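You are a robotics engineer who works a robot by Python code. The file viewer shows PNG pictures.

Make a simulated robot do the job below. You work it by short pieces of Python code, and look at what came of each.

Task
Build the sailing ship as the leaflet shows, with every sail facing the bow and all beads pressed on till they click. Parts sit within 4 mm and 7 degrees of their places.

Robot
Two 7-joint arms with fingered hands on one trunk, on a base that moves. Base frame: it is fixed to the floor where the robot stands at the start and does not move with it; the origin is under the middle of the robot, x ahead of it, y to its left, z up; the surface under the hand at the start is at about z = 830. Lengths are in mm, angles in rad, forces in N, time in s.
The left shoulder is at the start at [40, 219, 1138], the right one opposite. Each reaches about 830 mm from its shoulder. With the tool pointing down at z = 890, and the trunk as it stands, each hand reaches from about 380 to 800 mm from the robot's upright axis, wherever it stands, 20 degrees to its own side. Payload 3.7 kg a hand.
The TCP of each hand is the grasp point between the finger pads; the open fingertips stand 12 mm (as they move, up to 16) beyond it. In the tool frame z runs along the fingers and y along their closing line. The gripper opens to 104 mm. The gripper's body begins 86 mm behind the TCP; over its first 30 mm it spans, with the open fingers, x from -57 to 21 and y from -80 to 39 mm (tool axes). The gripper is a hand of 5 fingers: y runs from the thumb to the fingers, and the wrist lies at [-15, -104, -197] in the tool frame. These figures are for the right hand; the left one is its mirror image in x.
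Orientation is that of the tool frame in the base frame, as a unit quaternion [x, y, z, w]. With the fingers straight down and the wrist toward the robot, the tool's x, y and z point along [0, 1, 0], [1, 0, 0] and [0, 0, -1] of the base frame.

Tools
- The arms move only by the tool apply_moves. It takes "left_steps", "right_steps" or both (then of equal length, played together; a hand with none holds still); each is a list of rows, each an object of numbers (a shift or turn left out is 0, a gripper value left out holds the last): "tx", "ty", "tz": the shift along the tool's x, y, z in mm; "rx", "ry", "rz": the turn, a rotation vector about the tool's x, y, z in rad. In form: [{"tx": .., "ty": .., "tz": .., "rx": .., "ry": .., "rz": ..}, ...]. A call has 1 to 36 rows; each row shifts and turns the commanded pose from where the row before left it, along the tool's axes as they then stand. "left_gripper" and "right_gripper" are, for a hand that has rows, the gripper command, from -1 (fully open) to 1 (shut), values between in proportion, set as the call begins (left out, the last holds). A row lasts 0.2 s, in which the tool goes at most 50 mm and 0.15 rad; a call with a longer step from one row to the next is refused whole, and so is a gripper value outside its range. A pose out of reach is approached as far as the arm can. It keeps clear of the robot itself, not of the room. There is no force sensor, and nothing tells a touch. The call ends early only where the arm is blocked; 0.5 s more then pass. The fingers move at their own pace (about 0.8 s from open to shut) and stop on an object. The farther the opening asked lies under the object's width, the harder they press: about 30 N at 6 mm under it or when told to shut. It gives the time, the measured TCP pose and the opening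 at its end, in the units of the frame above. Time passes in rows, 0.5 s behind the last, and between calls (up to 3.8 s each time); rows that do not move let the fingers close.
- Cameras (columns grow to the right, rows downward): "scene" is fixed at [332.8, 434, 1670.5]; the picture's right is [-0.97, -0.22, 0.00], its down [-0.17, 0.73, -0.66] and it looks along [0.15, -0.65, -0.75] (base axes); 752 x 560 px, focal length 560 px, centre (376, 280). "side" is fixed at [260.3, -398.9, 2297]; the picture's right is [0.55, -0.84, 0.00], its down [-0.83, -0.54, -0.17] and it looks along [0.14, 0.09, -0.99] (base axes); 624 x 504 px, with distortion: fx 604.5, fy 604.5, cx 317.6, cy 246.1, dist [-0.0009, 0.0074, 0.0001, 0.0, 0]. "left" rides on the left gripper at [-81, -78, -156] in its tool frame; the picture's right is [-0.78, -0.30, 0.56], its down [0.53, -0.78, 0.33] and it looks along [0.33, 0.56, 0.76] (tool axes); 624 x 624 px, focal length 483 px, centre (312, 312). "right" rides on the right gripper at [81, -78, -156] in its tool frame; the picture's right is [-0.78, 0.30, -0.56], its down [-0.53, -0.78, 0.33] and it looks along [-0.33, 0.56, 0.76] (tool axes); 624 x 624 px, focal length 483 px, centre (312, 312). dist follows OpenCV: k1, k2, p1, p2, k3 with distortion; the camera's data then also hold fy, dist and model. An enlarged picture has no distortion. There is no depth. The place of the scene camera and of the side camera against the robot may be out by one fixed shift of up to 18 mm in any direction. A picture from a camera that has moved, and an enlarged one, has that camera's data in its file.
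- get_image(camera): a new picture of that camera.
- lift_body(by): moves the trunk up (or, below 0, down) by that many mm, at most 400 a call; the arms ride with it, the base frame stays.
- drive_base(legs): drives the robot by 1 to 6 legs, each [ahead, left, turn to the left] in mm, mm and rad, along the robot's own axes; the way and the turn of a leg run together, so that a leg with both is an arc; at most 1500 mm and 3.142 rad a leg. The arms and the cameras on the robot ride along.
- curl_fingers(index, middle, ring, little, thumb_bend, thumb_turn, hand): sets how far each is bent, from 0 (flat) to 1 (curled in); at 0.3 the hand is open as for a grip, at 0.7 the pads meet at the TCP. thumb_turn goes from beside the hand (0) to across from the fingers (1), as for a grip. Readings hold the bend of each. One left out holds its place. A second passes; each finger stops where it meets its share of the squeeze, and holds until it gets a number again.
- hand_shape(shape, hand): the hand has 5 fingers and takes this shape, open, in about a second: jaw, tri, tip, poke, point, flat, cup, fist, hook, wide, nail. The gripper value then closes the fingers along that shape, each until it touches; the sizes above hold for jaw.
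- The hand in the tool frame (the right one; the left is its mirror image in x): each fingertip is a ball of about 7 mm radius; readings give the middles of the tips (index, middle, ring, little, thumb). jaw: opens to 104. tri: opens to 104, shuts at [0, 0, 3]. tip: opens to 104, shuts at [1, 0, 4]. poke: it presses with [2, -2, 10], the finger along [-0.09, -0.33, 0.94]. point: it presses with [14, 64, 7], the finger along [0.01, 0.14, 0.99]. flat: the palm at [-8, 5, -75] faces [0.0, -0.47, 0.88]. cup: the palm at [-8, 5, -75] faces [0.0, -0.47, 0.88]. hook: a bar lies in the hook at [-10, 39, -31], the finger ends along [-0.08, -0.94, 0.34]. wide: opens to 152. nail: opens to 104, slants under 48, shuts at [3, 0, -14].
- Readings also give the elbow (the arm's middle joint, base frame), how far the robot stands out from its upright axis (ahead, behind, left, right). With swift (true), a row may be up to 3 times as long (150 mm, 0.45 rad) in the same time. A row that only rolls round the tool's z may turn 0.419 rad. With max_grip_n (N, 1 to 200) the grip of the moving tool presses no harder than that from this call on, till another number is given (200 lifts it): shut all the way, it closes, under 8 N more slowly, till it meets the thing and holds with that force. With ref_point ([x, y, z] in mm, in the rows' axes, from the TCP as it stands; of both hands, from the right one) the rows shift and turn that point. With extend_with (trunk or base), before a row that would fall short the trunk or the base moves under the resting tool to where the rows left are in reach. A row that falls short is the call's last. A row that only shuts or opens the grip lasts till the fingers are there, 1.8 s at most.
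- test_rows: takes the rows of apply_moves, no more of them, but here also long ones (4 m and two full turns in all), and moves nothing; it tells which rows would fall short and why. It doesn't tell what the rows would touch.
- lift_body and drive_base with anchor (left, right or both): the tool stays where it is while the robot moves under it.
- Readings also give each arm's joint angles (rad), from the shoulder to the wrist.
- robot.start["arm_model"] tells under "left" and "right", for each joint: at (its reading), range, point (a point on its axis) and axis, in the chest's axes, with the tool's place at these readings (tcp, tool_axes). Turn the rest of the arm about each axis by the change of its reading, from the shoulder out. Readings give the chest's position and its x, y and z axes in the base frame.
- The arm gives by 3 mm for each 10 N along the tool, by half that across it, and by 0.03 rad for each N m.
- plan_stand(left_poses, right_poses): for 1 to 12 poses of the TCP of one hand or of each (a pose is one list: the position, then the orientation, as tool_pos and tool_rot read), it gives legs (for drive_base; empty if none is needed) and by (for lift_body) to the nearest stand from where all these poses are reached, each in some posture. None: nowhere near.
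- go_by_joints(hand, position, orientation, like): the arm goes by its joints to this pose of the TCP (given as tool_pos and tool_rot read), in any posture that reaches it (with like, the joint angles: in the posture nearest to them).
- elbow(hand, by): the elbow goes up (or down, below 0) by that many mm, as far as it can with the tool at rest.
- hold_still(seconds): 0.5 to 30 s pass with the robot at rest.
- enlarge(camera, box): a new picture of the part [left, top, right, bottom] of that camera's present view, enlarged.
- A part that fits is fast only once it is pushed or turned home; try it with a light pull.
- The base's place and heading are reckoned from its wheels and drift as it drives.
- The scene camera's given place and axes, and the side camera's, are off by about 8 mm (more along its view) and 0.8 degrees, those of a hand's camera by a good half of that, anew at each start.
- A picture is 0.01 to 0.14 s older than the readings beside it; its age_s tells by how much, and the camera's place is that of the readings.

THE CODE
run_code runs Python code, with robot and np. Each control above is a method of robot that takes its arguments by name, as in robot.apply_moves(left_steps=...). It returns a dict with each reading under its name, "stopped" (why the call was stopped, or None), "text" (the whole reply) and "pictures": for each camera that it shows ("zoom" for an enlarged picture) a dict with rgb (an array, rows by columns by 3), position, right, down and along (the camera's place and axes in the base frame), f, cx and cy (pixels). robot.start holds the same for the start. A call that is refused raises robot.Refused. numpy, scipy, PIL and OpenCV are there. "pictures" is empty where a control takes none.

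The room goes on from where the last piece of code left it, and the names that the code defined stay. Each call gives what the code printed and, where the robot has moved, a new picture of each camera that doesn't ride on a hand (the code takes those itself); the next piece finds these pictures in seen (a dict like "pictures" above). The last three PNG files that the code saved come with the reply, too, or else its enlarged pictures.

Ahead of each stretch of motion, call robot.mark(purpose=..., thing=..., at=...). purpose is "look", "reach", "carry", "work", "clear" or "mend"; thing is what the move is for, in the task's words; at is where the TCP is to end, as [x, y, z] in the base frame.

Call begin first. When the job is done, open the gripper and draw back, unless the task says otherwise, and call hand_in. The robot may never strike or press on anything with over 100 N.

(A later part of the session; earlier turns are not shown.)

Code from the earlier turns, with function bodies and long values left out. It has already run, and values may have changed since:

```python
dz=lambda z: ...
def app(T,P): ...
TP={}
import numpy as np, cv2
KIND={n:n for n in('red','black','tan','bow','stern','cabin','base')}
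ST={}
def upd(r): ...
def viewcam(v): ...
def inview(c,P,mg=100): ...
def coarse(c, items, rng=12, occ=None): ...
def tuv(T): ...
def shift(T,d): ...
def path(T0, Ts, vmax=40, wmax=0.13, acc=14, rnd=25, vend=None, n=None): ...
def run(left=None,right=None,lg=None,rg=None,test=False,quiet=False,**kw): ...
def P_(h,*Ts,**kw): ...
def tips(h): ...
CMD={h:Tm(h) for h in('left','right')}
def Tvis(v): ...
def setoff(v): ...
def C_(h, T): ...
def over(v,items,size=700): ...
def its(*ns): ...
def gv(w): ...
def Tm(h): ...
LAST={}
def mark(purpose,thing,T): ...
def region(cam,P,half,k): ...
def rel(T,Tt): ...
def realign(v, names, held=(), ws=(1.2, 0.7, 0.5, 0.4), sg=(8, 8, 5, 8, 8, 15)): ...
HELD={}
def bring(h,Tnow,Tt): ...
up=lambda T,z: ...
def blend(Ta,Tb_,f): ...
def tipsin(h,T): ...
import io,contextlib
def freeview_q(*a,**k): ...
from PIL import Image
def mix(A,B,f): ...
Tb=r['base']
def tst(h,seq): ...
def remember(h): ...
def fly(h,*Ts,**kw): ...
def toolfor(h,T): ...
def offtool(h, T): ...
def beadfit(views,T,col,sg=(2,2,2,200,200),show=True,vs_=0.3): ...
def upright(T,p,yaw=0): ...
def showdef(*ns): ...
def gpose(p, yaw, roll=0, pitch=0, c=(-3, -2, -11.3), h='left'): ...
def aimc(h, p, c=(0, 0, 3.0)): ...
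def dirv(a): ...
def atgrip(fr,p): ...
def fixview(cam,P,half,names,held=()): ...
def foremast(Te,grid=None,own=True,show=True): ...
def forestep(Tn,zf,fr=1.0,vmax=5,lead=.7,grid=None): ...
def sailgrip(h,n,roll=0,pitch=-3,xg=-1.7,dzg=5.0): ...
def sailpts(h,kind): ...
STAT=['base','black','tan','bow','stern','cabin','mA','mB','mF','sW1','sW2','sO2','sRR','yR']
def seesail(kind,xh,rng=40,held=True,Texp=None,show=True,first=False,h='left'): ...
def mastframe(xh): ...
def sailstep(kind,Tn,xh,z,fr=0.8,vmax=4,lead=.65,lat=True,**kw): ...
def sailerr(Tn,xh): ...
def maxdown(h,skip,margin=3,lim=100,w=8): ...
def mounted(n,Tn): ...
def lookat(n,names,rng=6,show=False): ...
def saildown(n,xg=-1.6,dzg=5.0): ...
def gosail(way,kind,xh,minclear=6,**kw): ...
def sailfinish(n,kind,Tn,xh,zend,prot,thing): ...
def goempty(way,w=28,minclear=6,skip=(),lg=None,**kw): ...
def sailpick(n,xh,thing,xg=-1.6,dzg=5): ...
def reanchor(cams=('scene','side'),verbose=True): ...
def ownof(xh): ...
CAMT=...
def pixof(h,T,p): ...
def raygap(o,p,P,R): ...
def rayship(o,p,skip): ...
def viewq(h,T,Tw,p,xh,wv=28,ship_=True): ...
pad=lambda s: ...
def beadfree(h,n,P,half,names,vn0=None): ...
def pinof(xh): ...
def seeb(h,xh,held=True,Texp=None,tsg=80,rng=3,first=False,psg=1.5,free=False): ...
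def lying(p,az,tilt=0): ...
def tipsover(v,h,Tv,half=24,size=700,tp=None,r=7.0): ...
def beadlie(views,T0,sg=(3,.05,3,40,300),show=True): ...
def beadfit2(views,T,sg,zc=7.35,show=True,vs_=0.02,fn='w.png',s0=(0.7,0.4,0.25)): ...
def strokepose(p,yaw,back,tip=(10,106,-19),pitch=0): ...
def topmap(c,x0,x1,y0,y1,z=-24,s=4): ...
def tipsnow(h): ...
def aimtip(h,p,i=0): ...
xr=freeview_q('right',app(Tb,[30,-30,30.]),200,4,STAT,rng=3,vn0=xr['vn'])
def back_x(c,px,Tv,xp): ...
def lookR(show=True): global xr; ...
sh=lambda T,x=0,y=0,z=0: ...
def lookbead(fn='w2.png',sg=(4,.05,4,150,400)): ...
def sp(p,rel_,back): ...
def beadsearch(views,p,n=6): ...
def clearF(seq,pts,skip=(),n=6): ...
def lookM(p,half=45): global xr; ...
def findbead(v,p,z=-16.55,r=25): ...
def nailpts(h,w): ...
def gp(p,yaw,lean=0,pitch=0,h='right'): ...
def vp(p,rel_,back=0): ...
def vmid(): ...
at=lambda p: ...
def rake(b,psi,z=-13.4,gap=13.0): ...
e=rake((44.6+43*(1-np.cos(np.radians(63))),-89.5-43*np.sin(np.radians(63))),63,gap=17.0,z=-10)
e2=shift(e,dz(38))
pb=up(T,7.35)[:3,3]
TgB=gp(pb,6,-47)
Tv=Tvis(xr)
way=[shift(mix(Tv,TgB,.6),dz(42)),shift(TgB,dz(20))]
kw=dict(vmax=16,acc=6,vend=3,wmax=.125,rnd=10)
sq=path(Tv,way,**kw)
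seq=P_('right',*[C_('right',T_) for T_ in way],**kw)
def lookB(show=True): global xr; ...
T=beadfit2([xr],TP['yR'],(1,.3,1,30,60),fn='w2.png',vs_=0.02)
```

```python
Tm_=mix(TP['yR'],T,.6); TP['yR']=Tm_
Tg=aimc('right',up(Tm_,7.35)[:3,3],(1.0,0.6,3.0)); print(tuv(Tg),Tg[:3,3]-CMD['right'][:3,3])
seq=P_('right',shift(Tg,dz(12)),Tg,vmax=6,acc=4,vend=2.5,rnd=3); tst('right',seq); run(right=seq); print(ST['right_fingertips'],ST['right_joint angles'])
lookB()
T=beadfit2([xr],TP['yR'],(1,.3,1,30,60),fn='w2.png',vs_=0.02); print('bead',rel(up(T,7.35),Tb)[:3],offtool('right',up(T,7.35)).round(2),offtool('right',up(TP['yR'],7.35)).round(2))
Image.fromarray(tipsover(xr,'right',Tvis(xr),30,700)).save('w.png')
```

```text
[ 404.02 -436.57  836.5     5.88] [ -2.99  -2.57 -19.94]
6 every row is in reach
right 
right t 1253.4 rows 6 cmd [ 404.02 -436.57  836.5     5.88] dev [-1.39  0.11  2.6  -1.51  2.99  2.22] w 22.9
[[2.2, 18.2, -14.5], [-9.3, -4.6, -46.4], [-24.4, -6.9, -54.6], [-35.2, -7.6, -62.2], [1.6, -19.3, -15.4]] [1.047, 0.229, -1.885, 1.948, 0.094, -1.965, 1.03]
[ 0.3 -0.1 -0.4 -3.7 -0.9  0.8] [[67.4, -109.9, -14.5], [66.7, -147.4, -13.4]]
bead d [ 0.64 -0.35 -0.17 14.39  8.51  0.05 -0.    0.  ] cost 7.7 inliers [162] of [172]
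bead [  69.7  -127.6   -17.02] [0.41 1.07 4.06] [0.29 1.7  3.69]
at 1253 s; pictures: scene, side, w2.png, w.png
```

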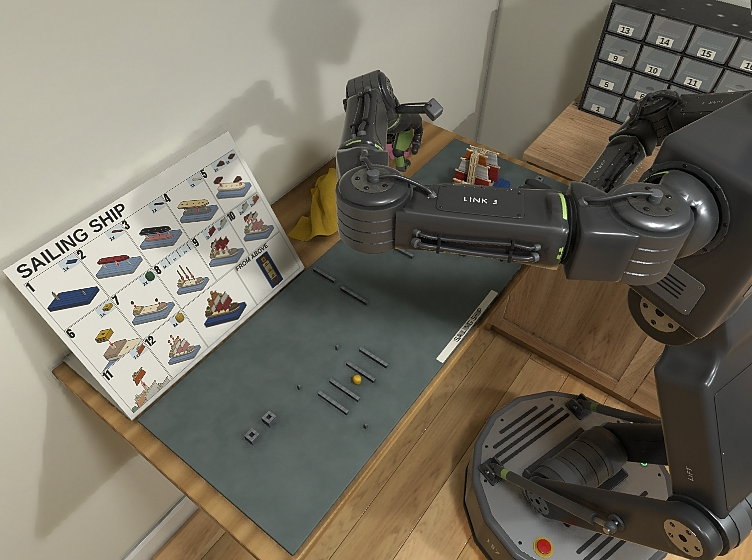

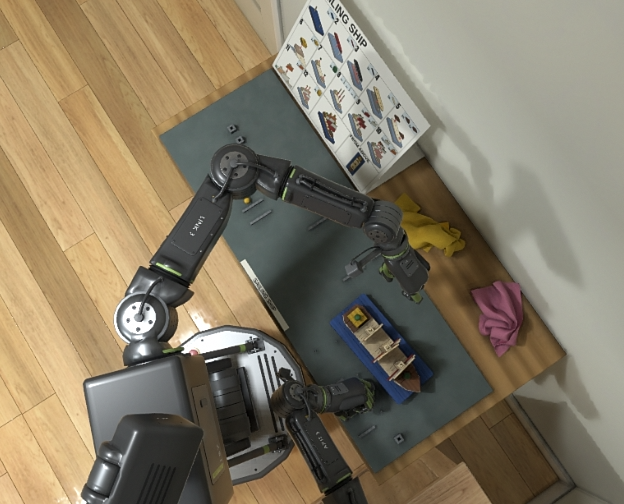

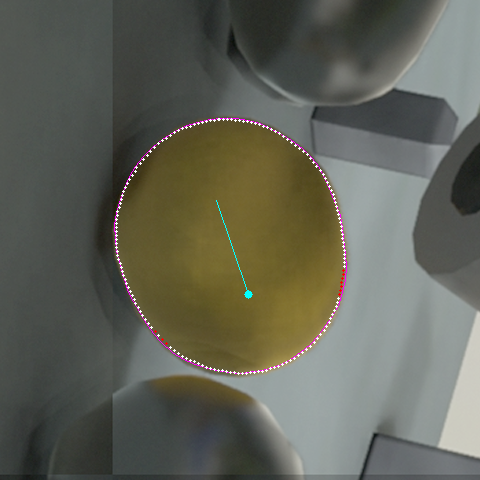

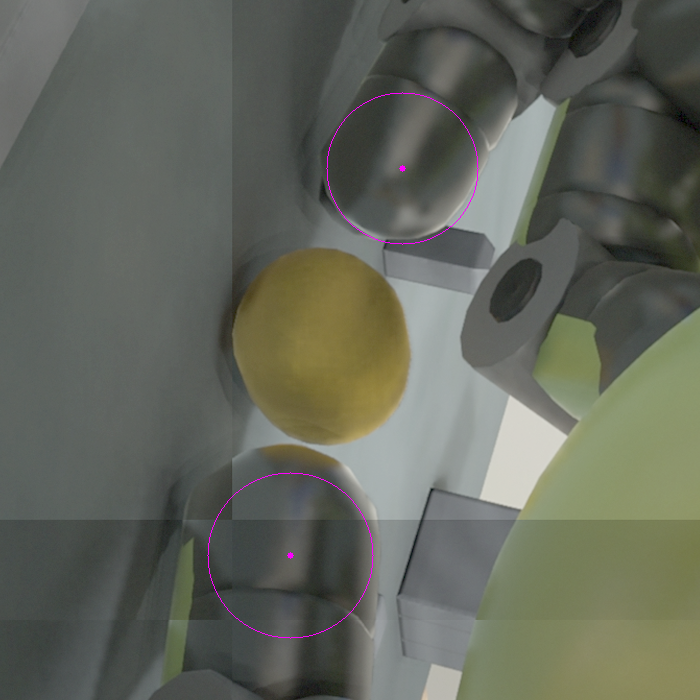

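```python
TP['yR']=T; T0_=Tvis(xr)
run(right=[CMD['right']]*3,rg=gv(9),max_grip_n=2); print(tips('right')[[0,4]])
Tp=TP.pop('yR'); HELD['right']=np.linalg.inv(T0_)@Tp
def inhand(h,sg=(1.5,1.5,1.5,150,150),fn='w.png'):
    x=region(h,app(Tm(h)@HELD[h],[0,0,7.]),32,6); x['vn']=np.zeros(6); Tv=Tvis(x)
    Tn=beadfit2([x],Tv@HELD[h],sg,fn=fn); H=np.linalg.inv(Tv)@Tn; c=app(H,[0,0,7.35]); o=CAMT[h][0]; d=(c-o)/np.linalg.norm(c-o)
    m=tips(h)[[0,4]].mean(0); c2=c+d*(m[1]+1.8-c[1])/d[1]
    print('t',ST['time'],'w',ST[h+'_width'],'centre',c.round(2),'at y-plane',c2.round(2),'from tips',(c2-m).round(2),'axis',H[:3,2].round(3)); return H,x
H,x=inhand('right'); Image.fromarray(tipsover(x,'right',Tvis(x),26,700)).save('w2.png')
```

```text
right t 1254.7 rows 3 cmd [ 404.02 -436.57  836.5     5.88] dev [-1.34  0.25  2.6  -1.51  2.99  2.22] w 12.3
[[  3.   11.6 -14.1]
 [  2.4 -14.7 -16. ]]
bead d [ -0.65   0.59  -0.39 -58.9  -17.95   0.01   0.    -0.  ] cost 22.8 inliers [132] of [171]
t 1254.7 w 12.3 centre [  1.63   1.18 -11.04] at y-plane [  2.56   0.25 -12.74] from tips [-0.14  1.8   2.31] axis [ 0.66 -0.01 -0.75]
at 1255 s; pictures: scene, side, w.png, w2.png
```

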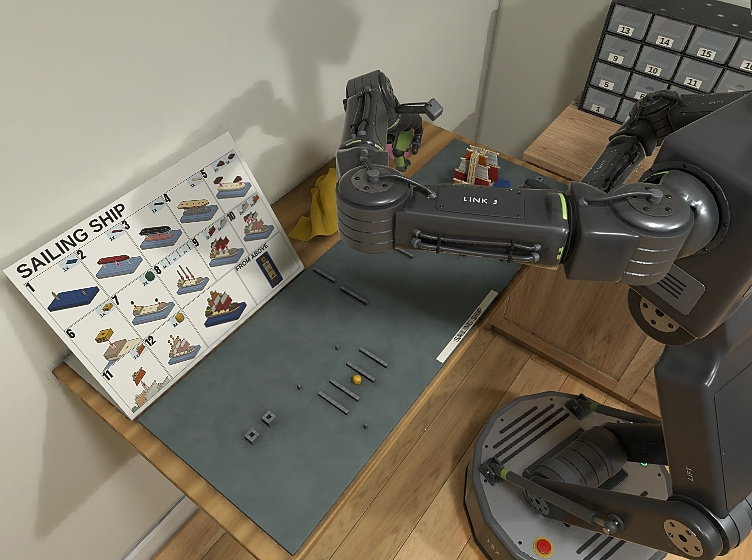

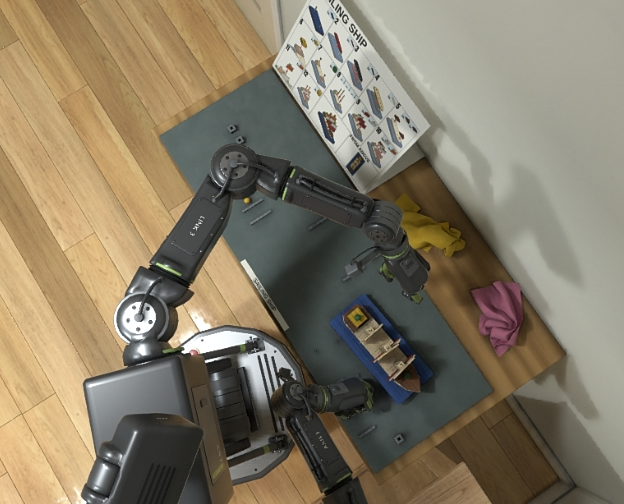

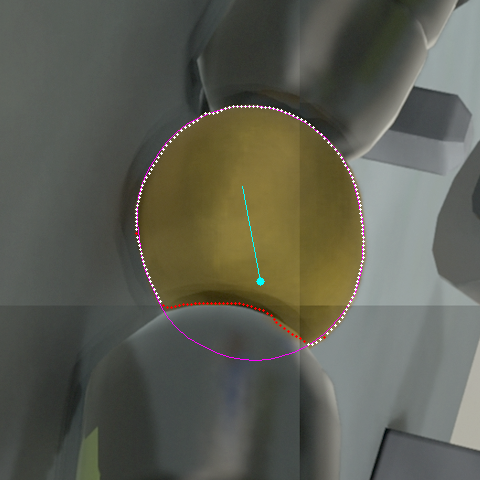

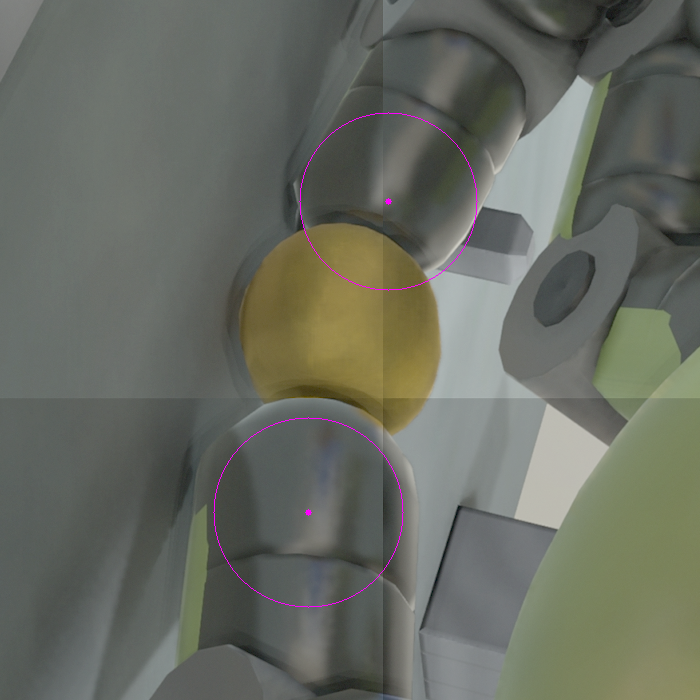

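```python
HELD['right']=H; H0=H.copy(); CB=np.array([2.2,0.6,-12.])
pc=app(Tvis(xr),CB); mark('carry','yellow bead',gp(app(Tb,[50,0,118.]),12,41))
way=[gpose(pc+dz(5),6,-46,c=CB*[-1,1,1],h='right'),gpose(pc+dz(12),6,-20,c=CB*[-1,1,1],h='right'),gpose(pc+dz(15),6,0,c=CB*[-1,1,1],h='right')]
seq=P_('right',*[C_('right',T_) for T_ in way],vmax=6,acc=3,vend=2.5,wmax=.11,rnd=3); tst('right',seq); run(right=seq); print(tips('right')[[0,4]])
H,x=inhand('right'); Image.fromarray(tipsover(x,'right',Tvis(x),26,700)).save('w2.png')
```

```text
10 every row is in reach
right 
right t 1257.0 rows 10 cmd [ 403.22 -428.57  846.13    6.02] dev [-0.5  -0.32  1.57 -3.73  3.12  5.76] w 12.4
[[  3.   11.6 -14.1]
 [  2.4 -14.7 -16. ]]
bead d [-0.03 -0.13  0.    3.01  6.01  0.   -0.   -0.  ] cost 21.5 inliers [132] of [172]
t 1257.0 w 12.4 centre [  1.73   1.21 -10.96] at y-plane [  2.69   0.25 -12.71] from tips [-0.01  1.8   2.34] axis [ 0.67 -0.02 -0.74]
at 1257 s; pictures: scene, side, w.png, w2.png
```

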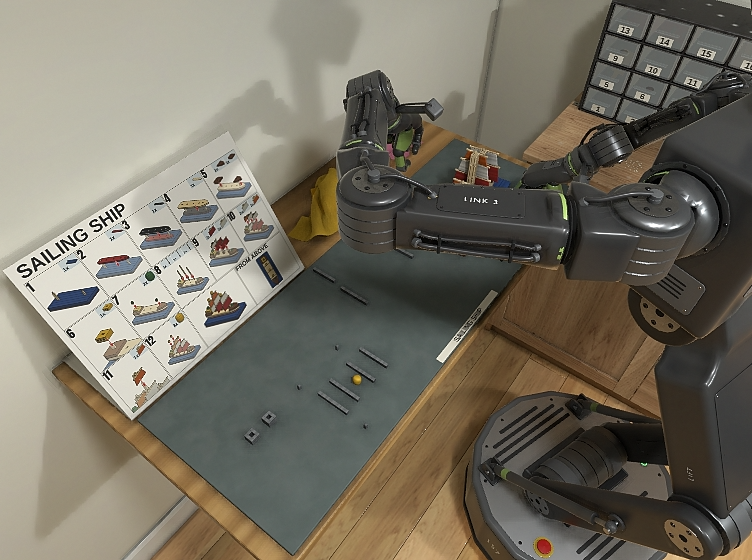

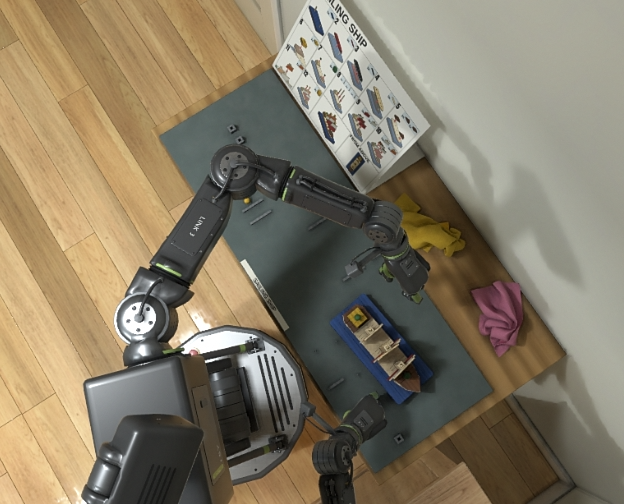

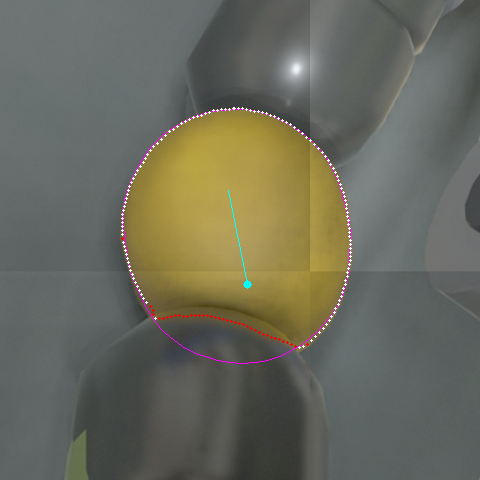

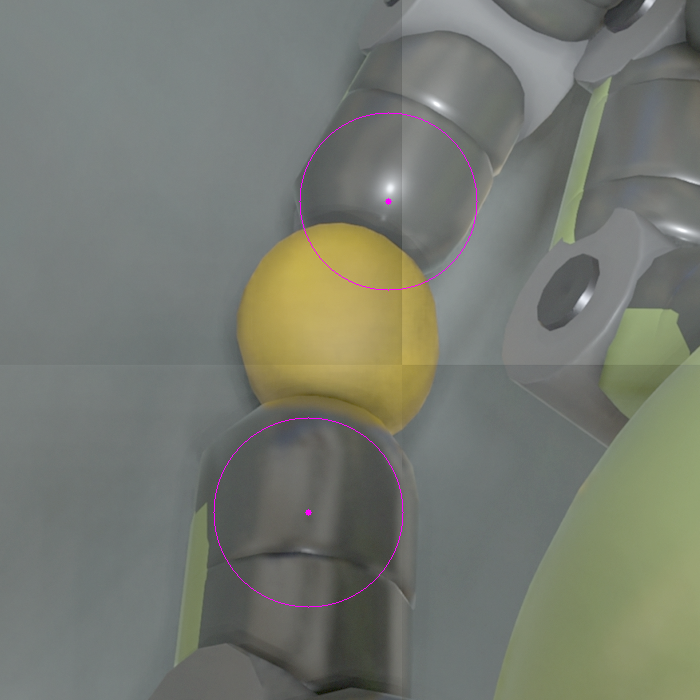

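```python
Hc=H.copy(); Hc[:3,3]+=CB-app(H,[0,0,7.35]); Hc[:3,3]+=np.array([0.1,0.1,0.1]); HELD['right']=Hc
xr=freeview_q('right',app(Tb,[30,-50,10.]),200,3,STAT,rng=4); LAST['right']=xr; setoff(xr)
Tv=Tvis(xr); Tn=Tv@Hc
Tt=upright(Tn,app(Tb,[50.2,-58,134.]),4); Tw=toolfor('right',Tt); print(tuv(Tw),(Tb[:3,:3].T@Tw[:3,2]).round(2),viewq('left',Tm('left'),Tw,Tt[:3,3],50,ship_=False))
way=[shift(mix(Tv,Tw,.45),Tb[:3,:3]@np.array([0,-22,12.])),Tw]; kw=dict(vmax=24,acc=5,vend=3,wmax=.09,rnd=25)
clearF(path(Tv,way,**kw),nailpts('right',13)); seq=fly('right',*way,**kw); tst('right',seq); run(right=seq); print(tips('right')[[0,4]])
H,x=inhand('right',fn='w3.png')
```

```text
[ 466.41 -392.46  992.26   10.64] [-0.66 -0.06 -0.75] {'px': array([568.,  -7.]), 'd': 276, 'ang': 76, 'el': 36, 'own': 238, 'oth': 19, 'ship': 99, 'gap': 135.2}
clear [((15.3, 9, 2), 'sW1'), ((18.2, 0, 1), 'mat'), ((23.1, 0, 15), 'peg2'), ((28.3, 5, 4), 'sRL'), ((29.2, 0, 4), 'base'), ((29.7, 10, 4), 'mF')]
15 every row is in reach
right 
right t 1260.4 rows 15 cmd [ 466.11 -392.73  988.92   10.42] dev [-0.31  0.32  2.58 -5.43 -2.25 -1.61] w 12.4
[[  3.   11.6 -14.1]
 [  2.4 -14.7 -16. ]]
bead d [ 0.12 -0.06  0.09 -7.08  1.53 -0.   -0.    0.  ] cost 21.4 inliers [138] of [174]
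t 1260.4 w 12.4 centre [  2.41   0.58 -11.92] at y-plane [  2.74   0.25 -12.53] from tips [0.04 1.8  2.52] axis [ 0.66 -0.02 -0.75]
at 1260 s; pictures: scene, side, w3.png
```

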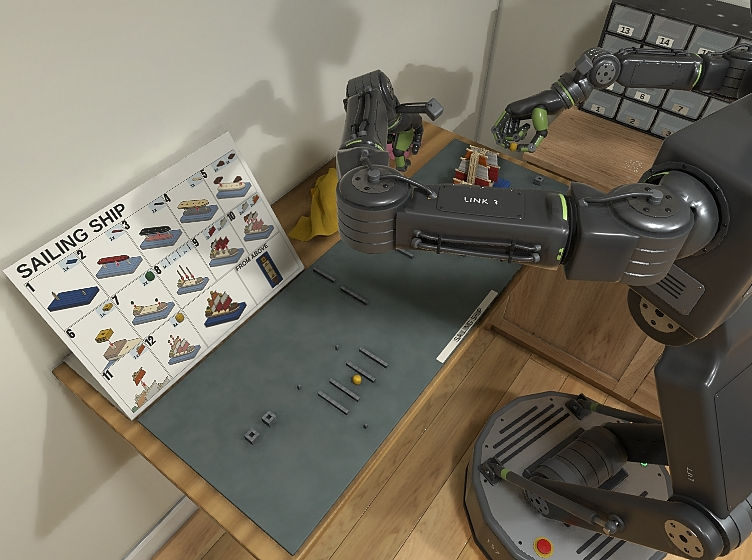

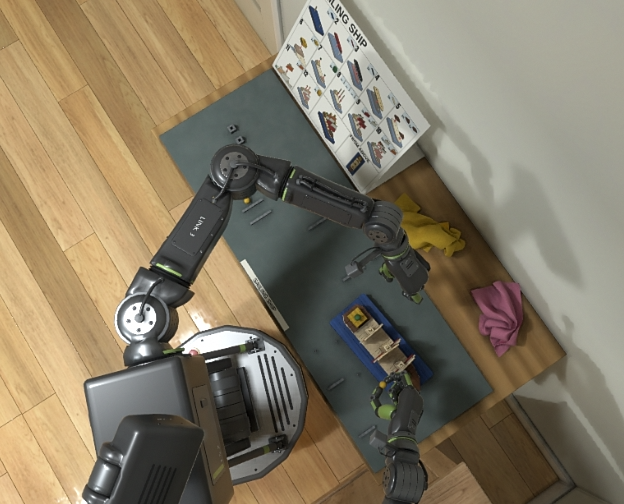

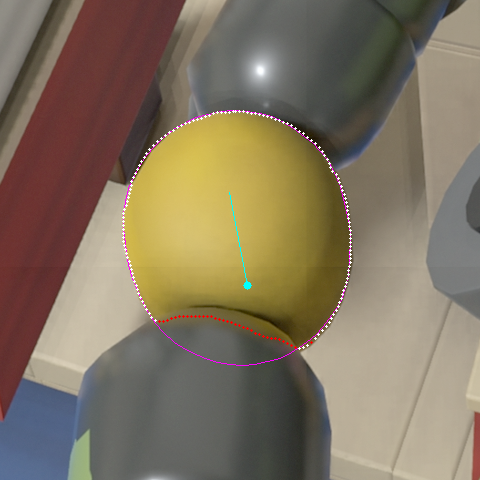

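```python
print(ST['time'], ST['right_width'])
HELD['right']=H
xr=freeview_q('right',app(Tb,[40,-20,70.]),190,4,STAT,rng=5); LAST['right']=xr; setoff(xr); remember('right')
Tv=Tvis(xr); Tn=Tv@H; print('bead now',rel(Tn,Tb)[:3],(Tb[:3,:3].T@Tn[:3,2]*1000).round())
Tt=upright(Tn,app(Tb,pinof(50)+dz(6.5)),0); Tw=toolfor('right',Tt)
way=[shift(mix(Tv,Tw,.8),dz(9)),shift(Tw,dz(6)),Tw]; kw=dict(vmax=14,acc=4,vend=2.5,wmax=.05,rnd=6)
sq=path(Tv,way,**kw); clearF(sq,nailpts('right',13))
seq=P_('right',*[C_('right',T_) for T_ in way],**kw); tst('right',seq)
showdef('seeb')
```

```text
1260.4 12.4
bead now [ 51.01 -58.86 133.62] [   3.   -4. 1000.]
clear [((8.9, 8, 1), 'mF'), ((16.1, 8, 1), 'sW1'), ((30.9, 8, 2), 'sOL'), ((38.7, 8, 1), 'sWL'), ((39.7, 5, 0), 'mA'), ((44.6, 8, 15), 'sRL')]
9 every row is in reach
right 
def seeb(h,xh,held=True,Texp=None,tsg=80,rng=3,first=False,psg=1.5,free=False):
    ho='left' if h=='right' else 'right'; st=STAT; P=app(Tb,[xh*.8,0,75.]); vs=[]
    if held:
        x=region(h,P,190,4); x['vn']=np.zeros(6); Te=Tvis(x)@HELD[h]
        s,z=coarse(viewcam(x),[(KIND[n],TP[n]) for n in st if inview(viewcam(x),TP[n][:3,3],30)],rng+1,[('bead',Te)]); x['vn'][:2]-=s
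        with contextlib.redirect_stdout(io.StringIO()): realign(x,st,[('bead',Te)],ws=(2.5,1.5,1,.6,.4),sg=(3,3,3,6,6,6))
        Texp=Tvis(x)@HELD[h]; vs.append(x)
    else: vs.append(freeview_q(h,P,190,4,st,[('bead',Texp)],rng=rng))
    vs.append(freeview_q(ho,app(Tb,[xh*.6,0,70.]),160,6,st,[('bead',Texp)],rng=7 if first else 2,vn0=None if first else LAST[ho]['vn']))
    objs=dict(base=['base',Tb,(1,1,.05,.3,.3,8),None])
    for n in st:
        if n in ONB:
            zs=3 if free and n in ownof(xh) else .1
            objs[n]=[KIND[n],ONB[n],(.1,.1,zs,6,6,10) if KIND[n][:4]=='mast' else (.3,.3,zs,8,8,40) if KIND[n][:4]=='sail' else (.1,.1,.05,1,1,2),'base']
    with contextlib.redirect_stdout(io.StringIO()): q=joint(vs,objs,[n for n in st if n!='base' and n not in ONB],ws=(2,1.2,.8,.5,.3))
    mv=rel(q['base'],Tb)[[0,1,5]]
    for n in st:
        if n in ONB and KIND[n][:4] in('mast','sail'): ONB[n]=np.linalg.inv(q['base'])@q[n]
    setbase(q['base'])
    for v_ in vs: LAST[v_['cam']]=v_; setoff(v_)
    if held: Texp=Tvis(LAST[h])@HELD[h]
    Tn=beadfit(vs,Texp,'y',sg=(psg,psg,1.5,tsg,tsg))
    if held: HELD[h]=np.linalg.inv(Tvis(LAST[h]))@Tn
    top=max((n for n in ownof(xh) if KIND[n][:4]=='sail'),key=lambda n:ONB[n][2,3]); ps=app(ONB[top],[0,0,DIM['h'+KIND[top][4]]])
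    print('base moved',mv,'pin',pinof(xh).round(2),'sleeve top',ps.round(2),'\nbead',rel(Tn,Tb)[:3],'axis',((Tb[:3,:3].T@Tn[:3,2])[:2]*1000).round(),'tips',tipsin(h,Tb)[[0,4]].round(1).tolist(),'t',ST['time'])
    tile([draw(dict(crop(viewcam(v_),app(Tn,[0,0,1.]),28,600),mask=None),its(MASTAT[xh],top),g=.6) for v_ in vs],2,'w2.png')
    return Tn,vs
at 1260 s; pictures: scene, side, 9399_zoom.png, 9400_zoom.png, 9401_zoom.png
```

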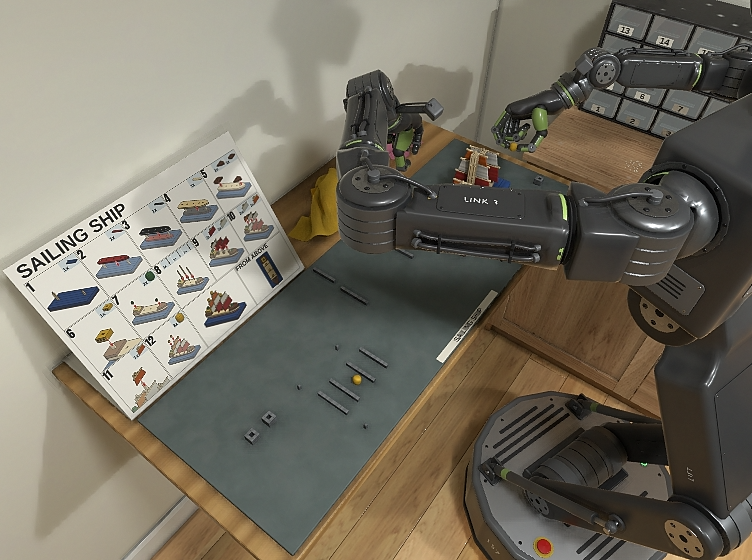

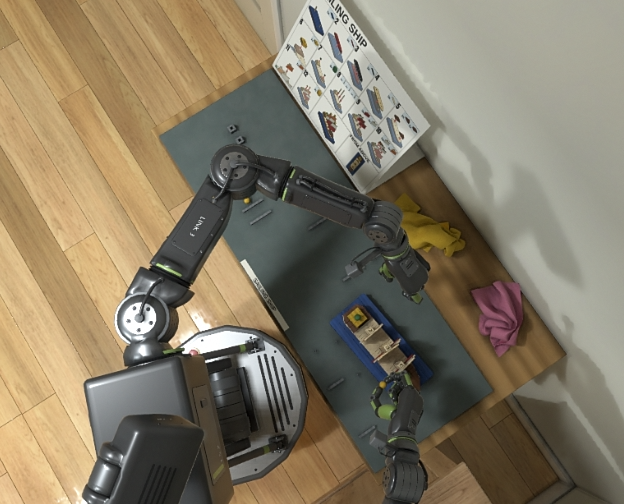

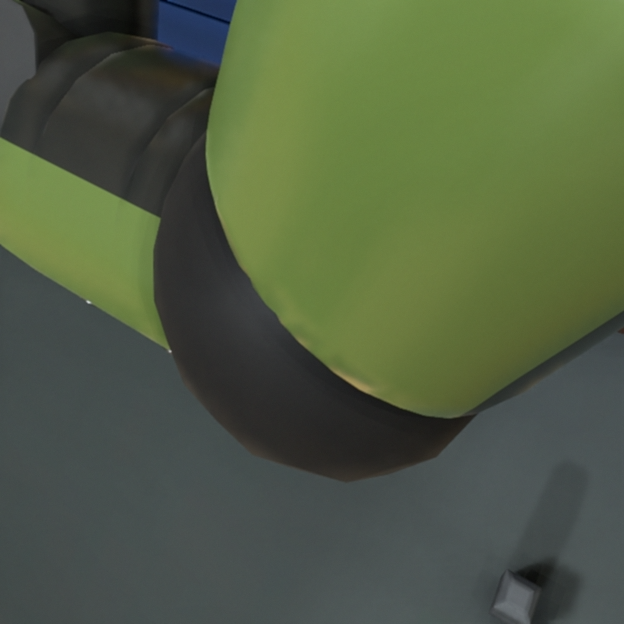

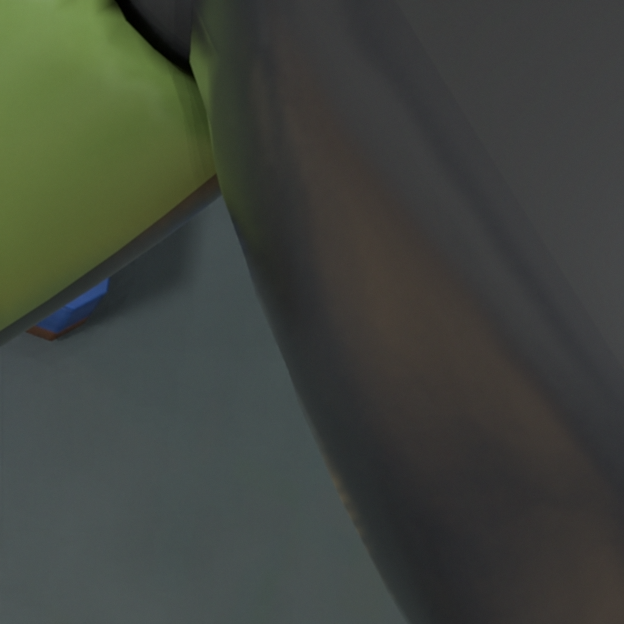

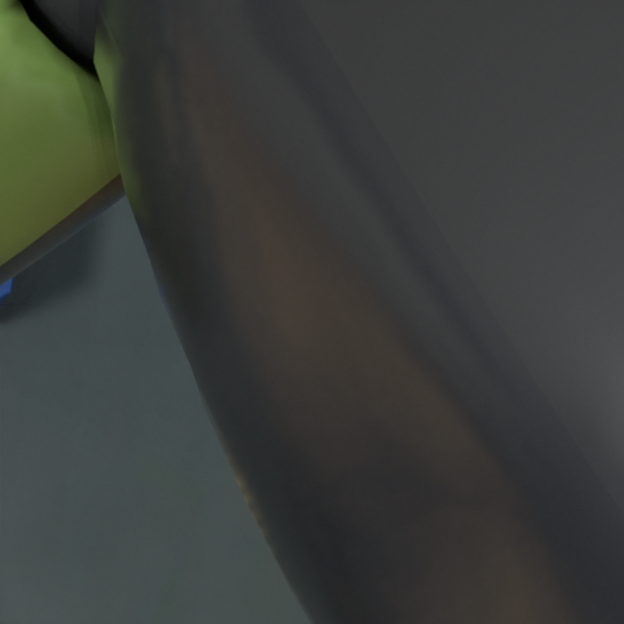

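```python
mark('carry','yellow bead',shift(Tw,dz(-13))); run(right=seq); print(tips('right')[[0,4]])
Tn,vs=seeb('right',50,tsg=40,rng=3); remember('right')
```

```text
right t 1262.6 rows 9 cmd [ 524.38 -385.15  980.14   10.42] dev [-1.57  0.08  1.36 -0.94  0.08  0.47] w 12.4
[[  3.   11.6 -14.1]
 [  2.4 -14.7 -16. ]]
bead d [ 0.59  0.31  0.77 16.29  0.81 -0.19  0.09 -0.09  0.1  -0.02] inliers [92, 105] of [175, 203]
base moved [-0.25 -0.22 -1.79] pin [ 50.07  -0.24 118.34] sleeve top [ 49.97  -0.16 110.11] 
bead [ 50.86  -0.65 124.56] axis [-12.  -4.] tips [[50.7, 11.0, 132.9], [54.2, -15.1, 134.5]] t 1262.6
at 1263 s; pictures: scene, side, w.png, w2.png
```

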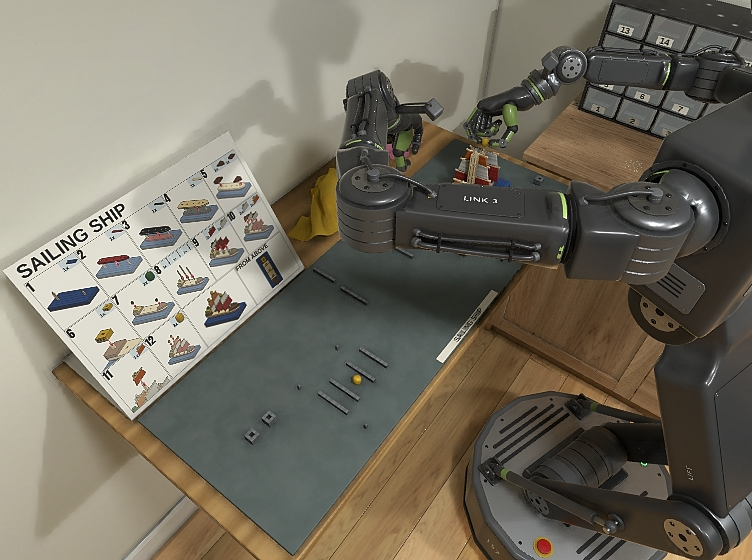

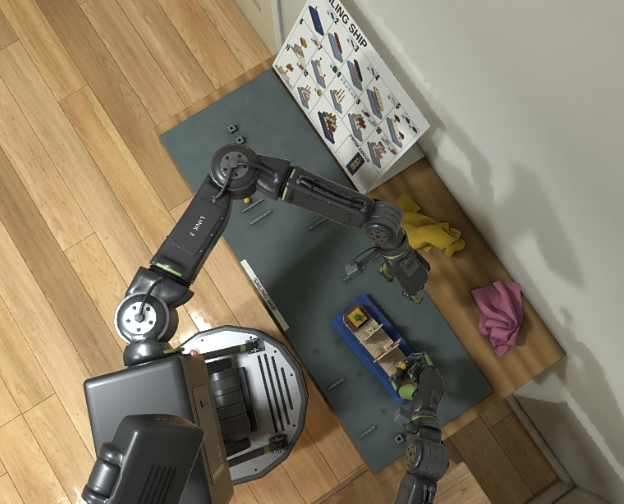

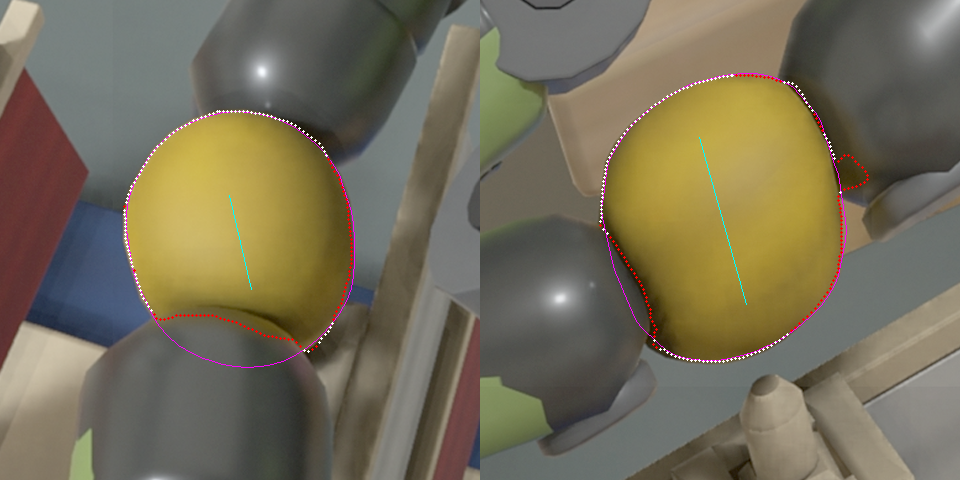

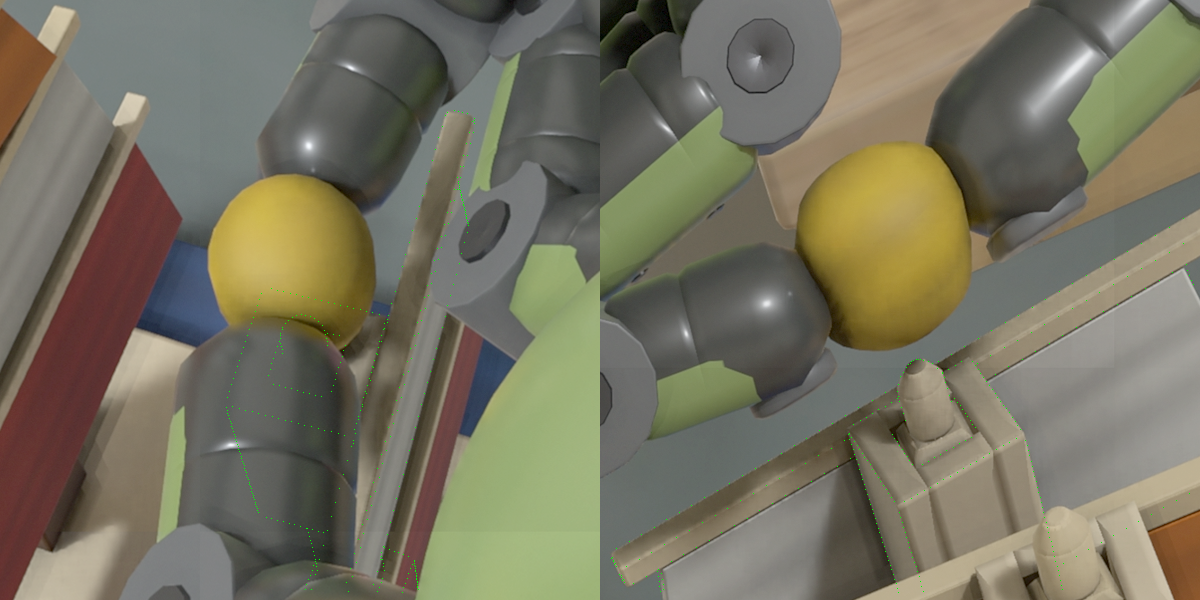

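```python
_old=beadfit
def beadfit(views,T,col,sg=(2,2,2,200,200),show=True,vs_=0.3):
    return beadfit2(views,T,sg,show=show,vs_=vs_) if col=='y' else _old(views,T,col,sg,show,vs_)
Tn=beadfit(vs,Tn,'y',sg=(1.5,1.5,1.5,40,40),show=False); print(rel(Tn,Tb)[:3],(Tb[:3,:3].T@Tn[:3,2]*1000).round()); HELD['right']=np.linalg.inv(Tvis(LAST['right']))@Tn
def bstep(h,Tn,xh,z,fr=0.7,vmax=2.5,lat=1.,**kw):
    p=pinof(xh); c=rel(Tn,Tb)[:3]; Tt=blend(Tn,upright(Tn,Tn[:3,3]),fr); Tt[:3,3]=app(Tb,[c[0]+(p[0]-c[0])*lat,c[1]+(p[1]-c[1])*lat,z]); Tc=bring(h,Tn,Tt); d=Tn[2,3]-Tt[2,3]
    run(**{h:P_(h,*([shift(Tc,dz(d*0.6)),Tc] if d>3.5 and lat>0 else [Tc]),vmax=vmax,acc=2.5,vend=2.2,rnd=.8,wmax=.04)}); print(tips(h)[[0,4]].tolist())
    return seeb(h,xh,rng=2,**kw)
Tn,vs=bstep('right',Tn,50,118.9,tsg=40)
```

```text
bead d [-0.04 -0.04  0.06 11.02 19.73 -0.01  0.1  -0.09  0.07 -0.01] cost 113.3 inliers [101, 128] of [174, 203]
[ 50.88  -0.47 124.62] [-22. -24. 999.]
right t 1263.8 rows 4 cmd [ 524.41 -384.24  974.53   10.45] dev [-2.26  1.18  1.87 -4.5  -2.05  2.15] w 12.4
[[3.0, 11.6, -14.1], [2.4, -14.7, -16.0]]
bead d [  0.02  -0.15   0.04   5.29 -42.6   -0.08   0.25   0.07   0.04   0.01] cost 116.4 inliers [97, 122] of [174, 205]
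base moved [0.16 0.25 0.73] pin [ 50.07  -0.24 118.34] sleeve top [ 50.03  -0.09 110.1 ] 
bead [ 49.22  -0.87 119.81] axis [-19.  36.] tips [[49.2, 11.1, 127.9], [52.7, -15.0, 129.8]] t 1263.8
at 1264 s; pictures: scene, side, w.png, w2.png
```

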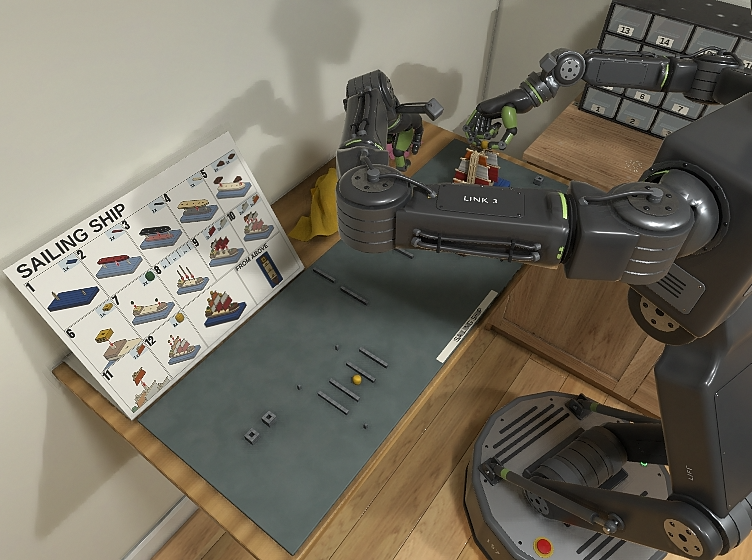

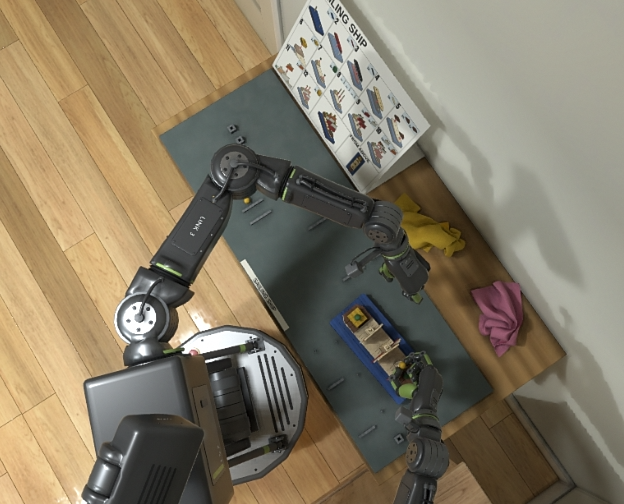

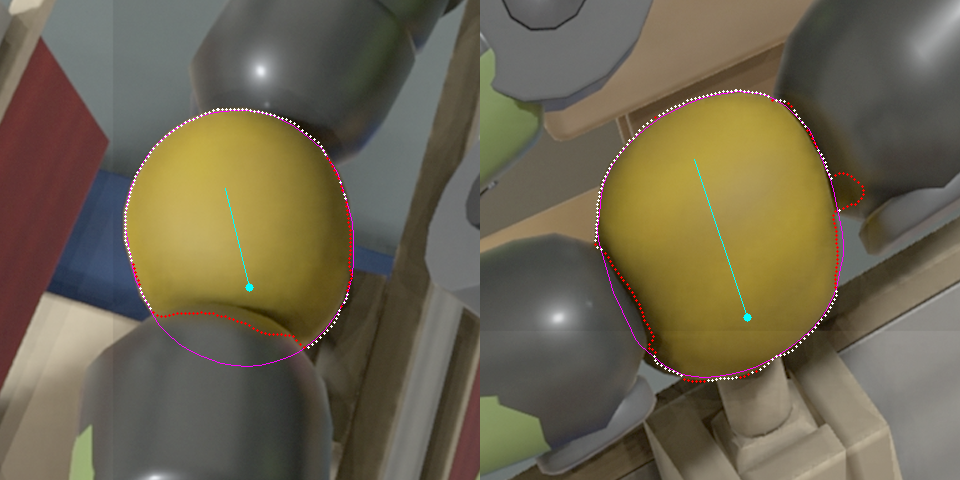

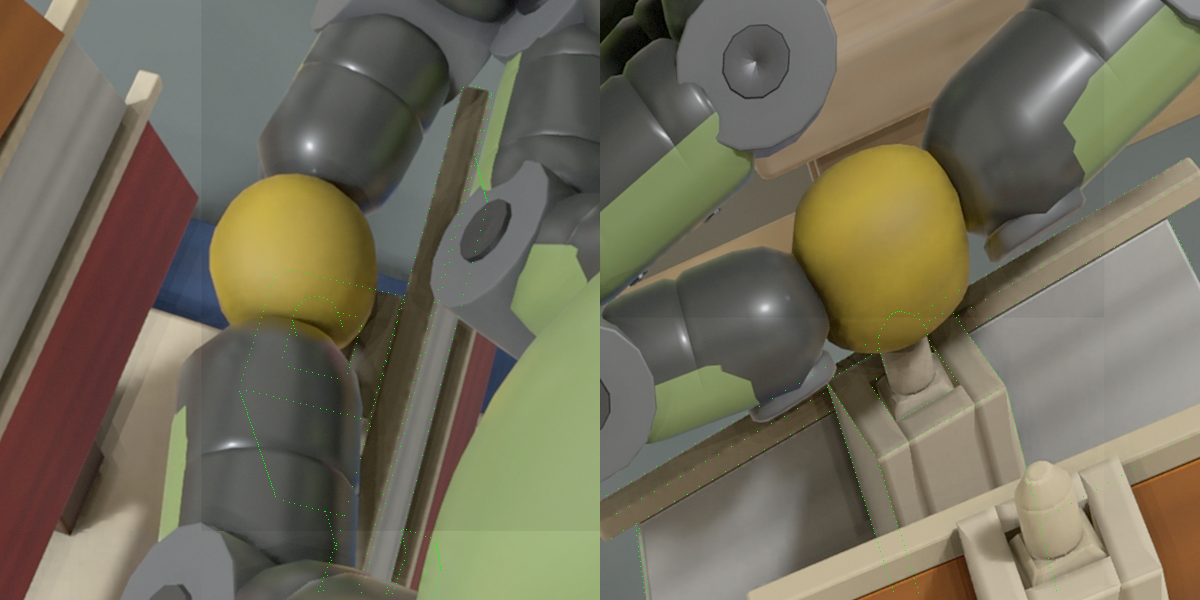

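```python
mark('work','yellow bead',shift(CMD['right'],dz(-8)))
Tn,vs=bstep('right',Tn,50,115.2,fr=0.,lat=.7,vmax=2.0,tsg=60)
```

```text
right t 1264.7 rows 3 cmd [ 524.92 -384.78  969.92   10.45] dev [-0.84  0.05  2.78 -4.5  -2.05  2.15] w 12.4
[[3.0, 11.6, -14.1], [2.4, -14.7, -16.0]]
bead d [  0.03  -0.01  -0.06 -16.34  -5.54  -0.08   0.26   0.02   0.07   0.04] cost 119.5 inliers [103, 122] of [174, 207]
base moved [-0.44 -0.02  0.15] pin [ 50.07  -0.24 118.34] sleeve top [ 50.05  -0.01 110.09] 
bead [ 49.96  -0.23 116.23] axis [-3. 43.] tips [[50.0, 11.8, 124.3], [53.6, -14.3, 126.3]] t 1264.7
at 1265 s; pictures: scene, side, w.png, w2.png
```

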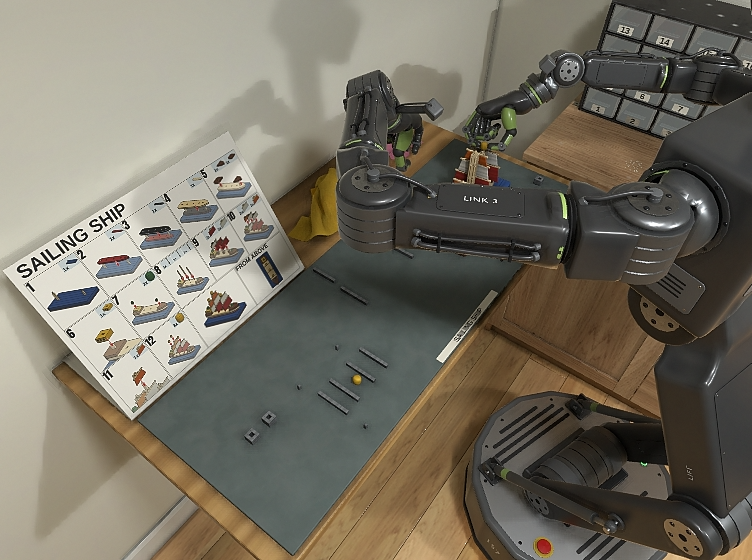

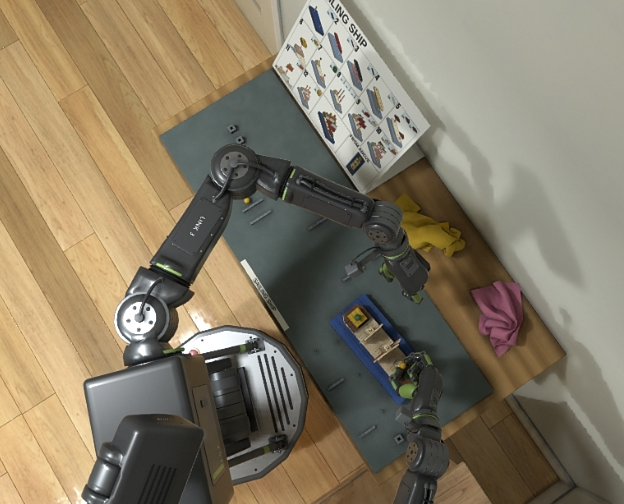

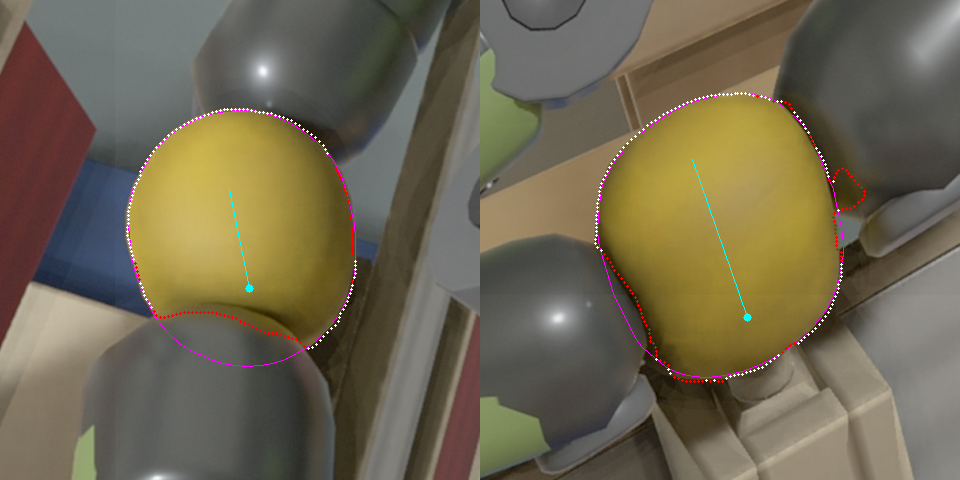

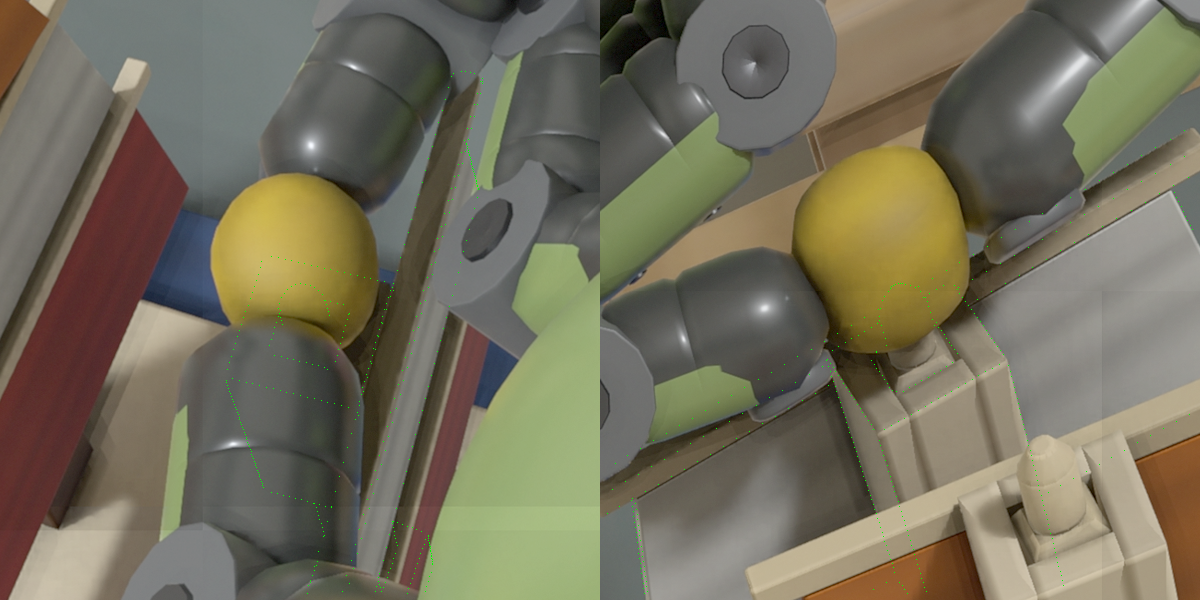

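```python
Tn,vs=bstep('right',Tn,50,111.9,fr=0.,lat=0.,vmax=2.0,tsg=60)
```

```text
right t 1265.7 rows 3 cmd [ 524.92 -384.78  965.59   10.45] dev [-1.18  0.34  2.51 -4.5  -2.05  2.15] w 12.4
[[3.0, 11.6, -14.1], [1.6, -14.1, -15.3]]
bead d [ 0.    0.11  0.46 36.52 25.94 -0.09  0.22  0.01  0.05  0.07] cost 114.3 inliers [107, 131] of [176, 204]
base moved [ 0.01 -0.22  0.29] pin [ 50.07  -0.24 118.34] sleeve top [ 50.09   0.23 110.06] 
bead [ 50.29   0.46 111.89] axis [-38.  14.] tips [[50.0, 12.2, 119.6], [53.6, -13.3, 120.4]] t 1265.7
at 1266 s; pictures: scene, side, w.png, w2.png
```

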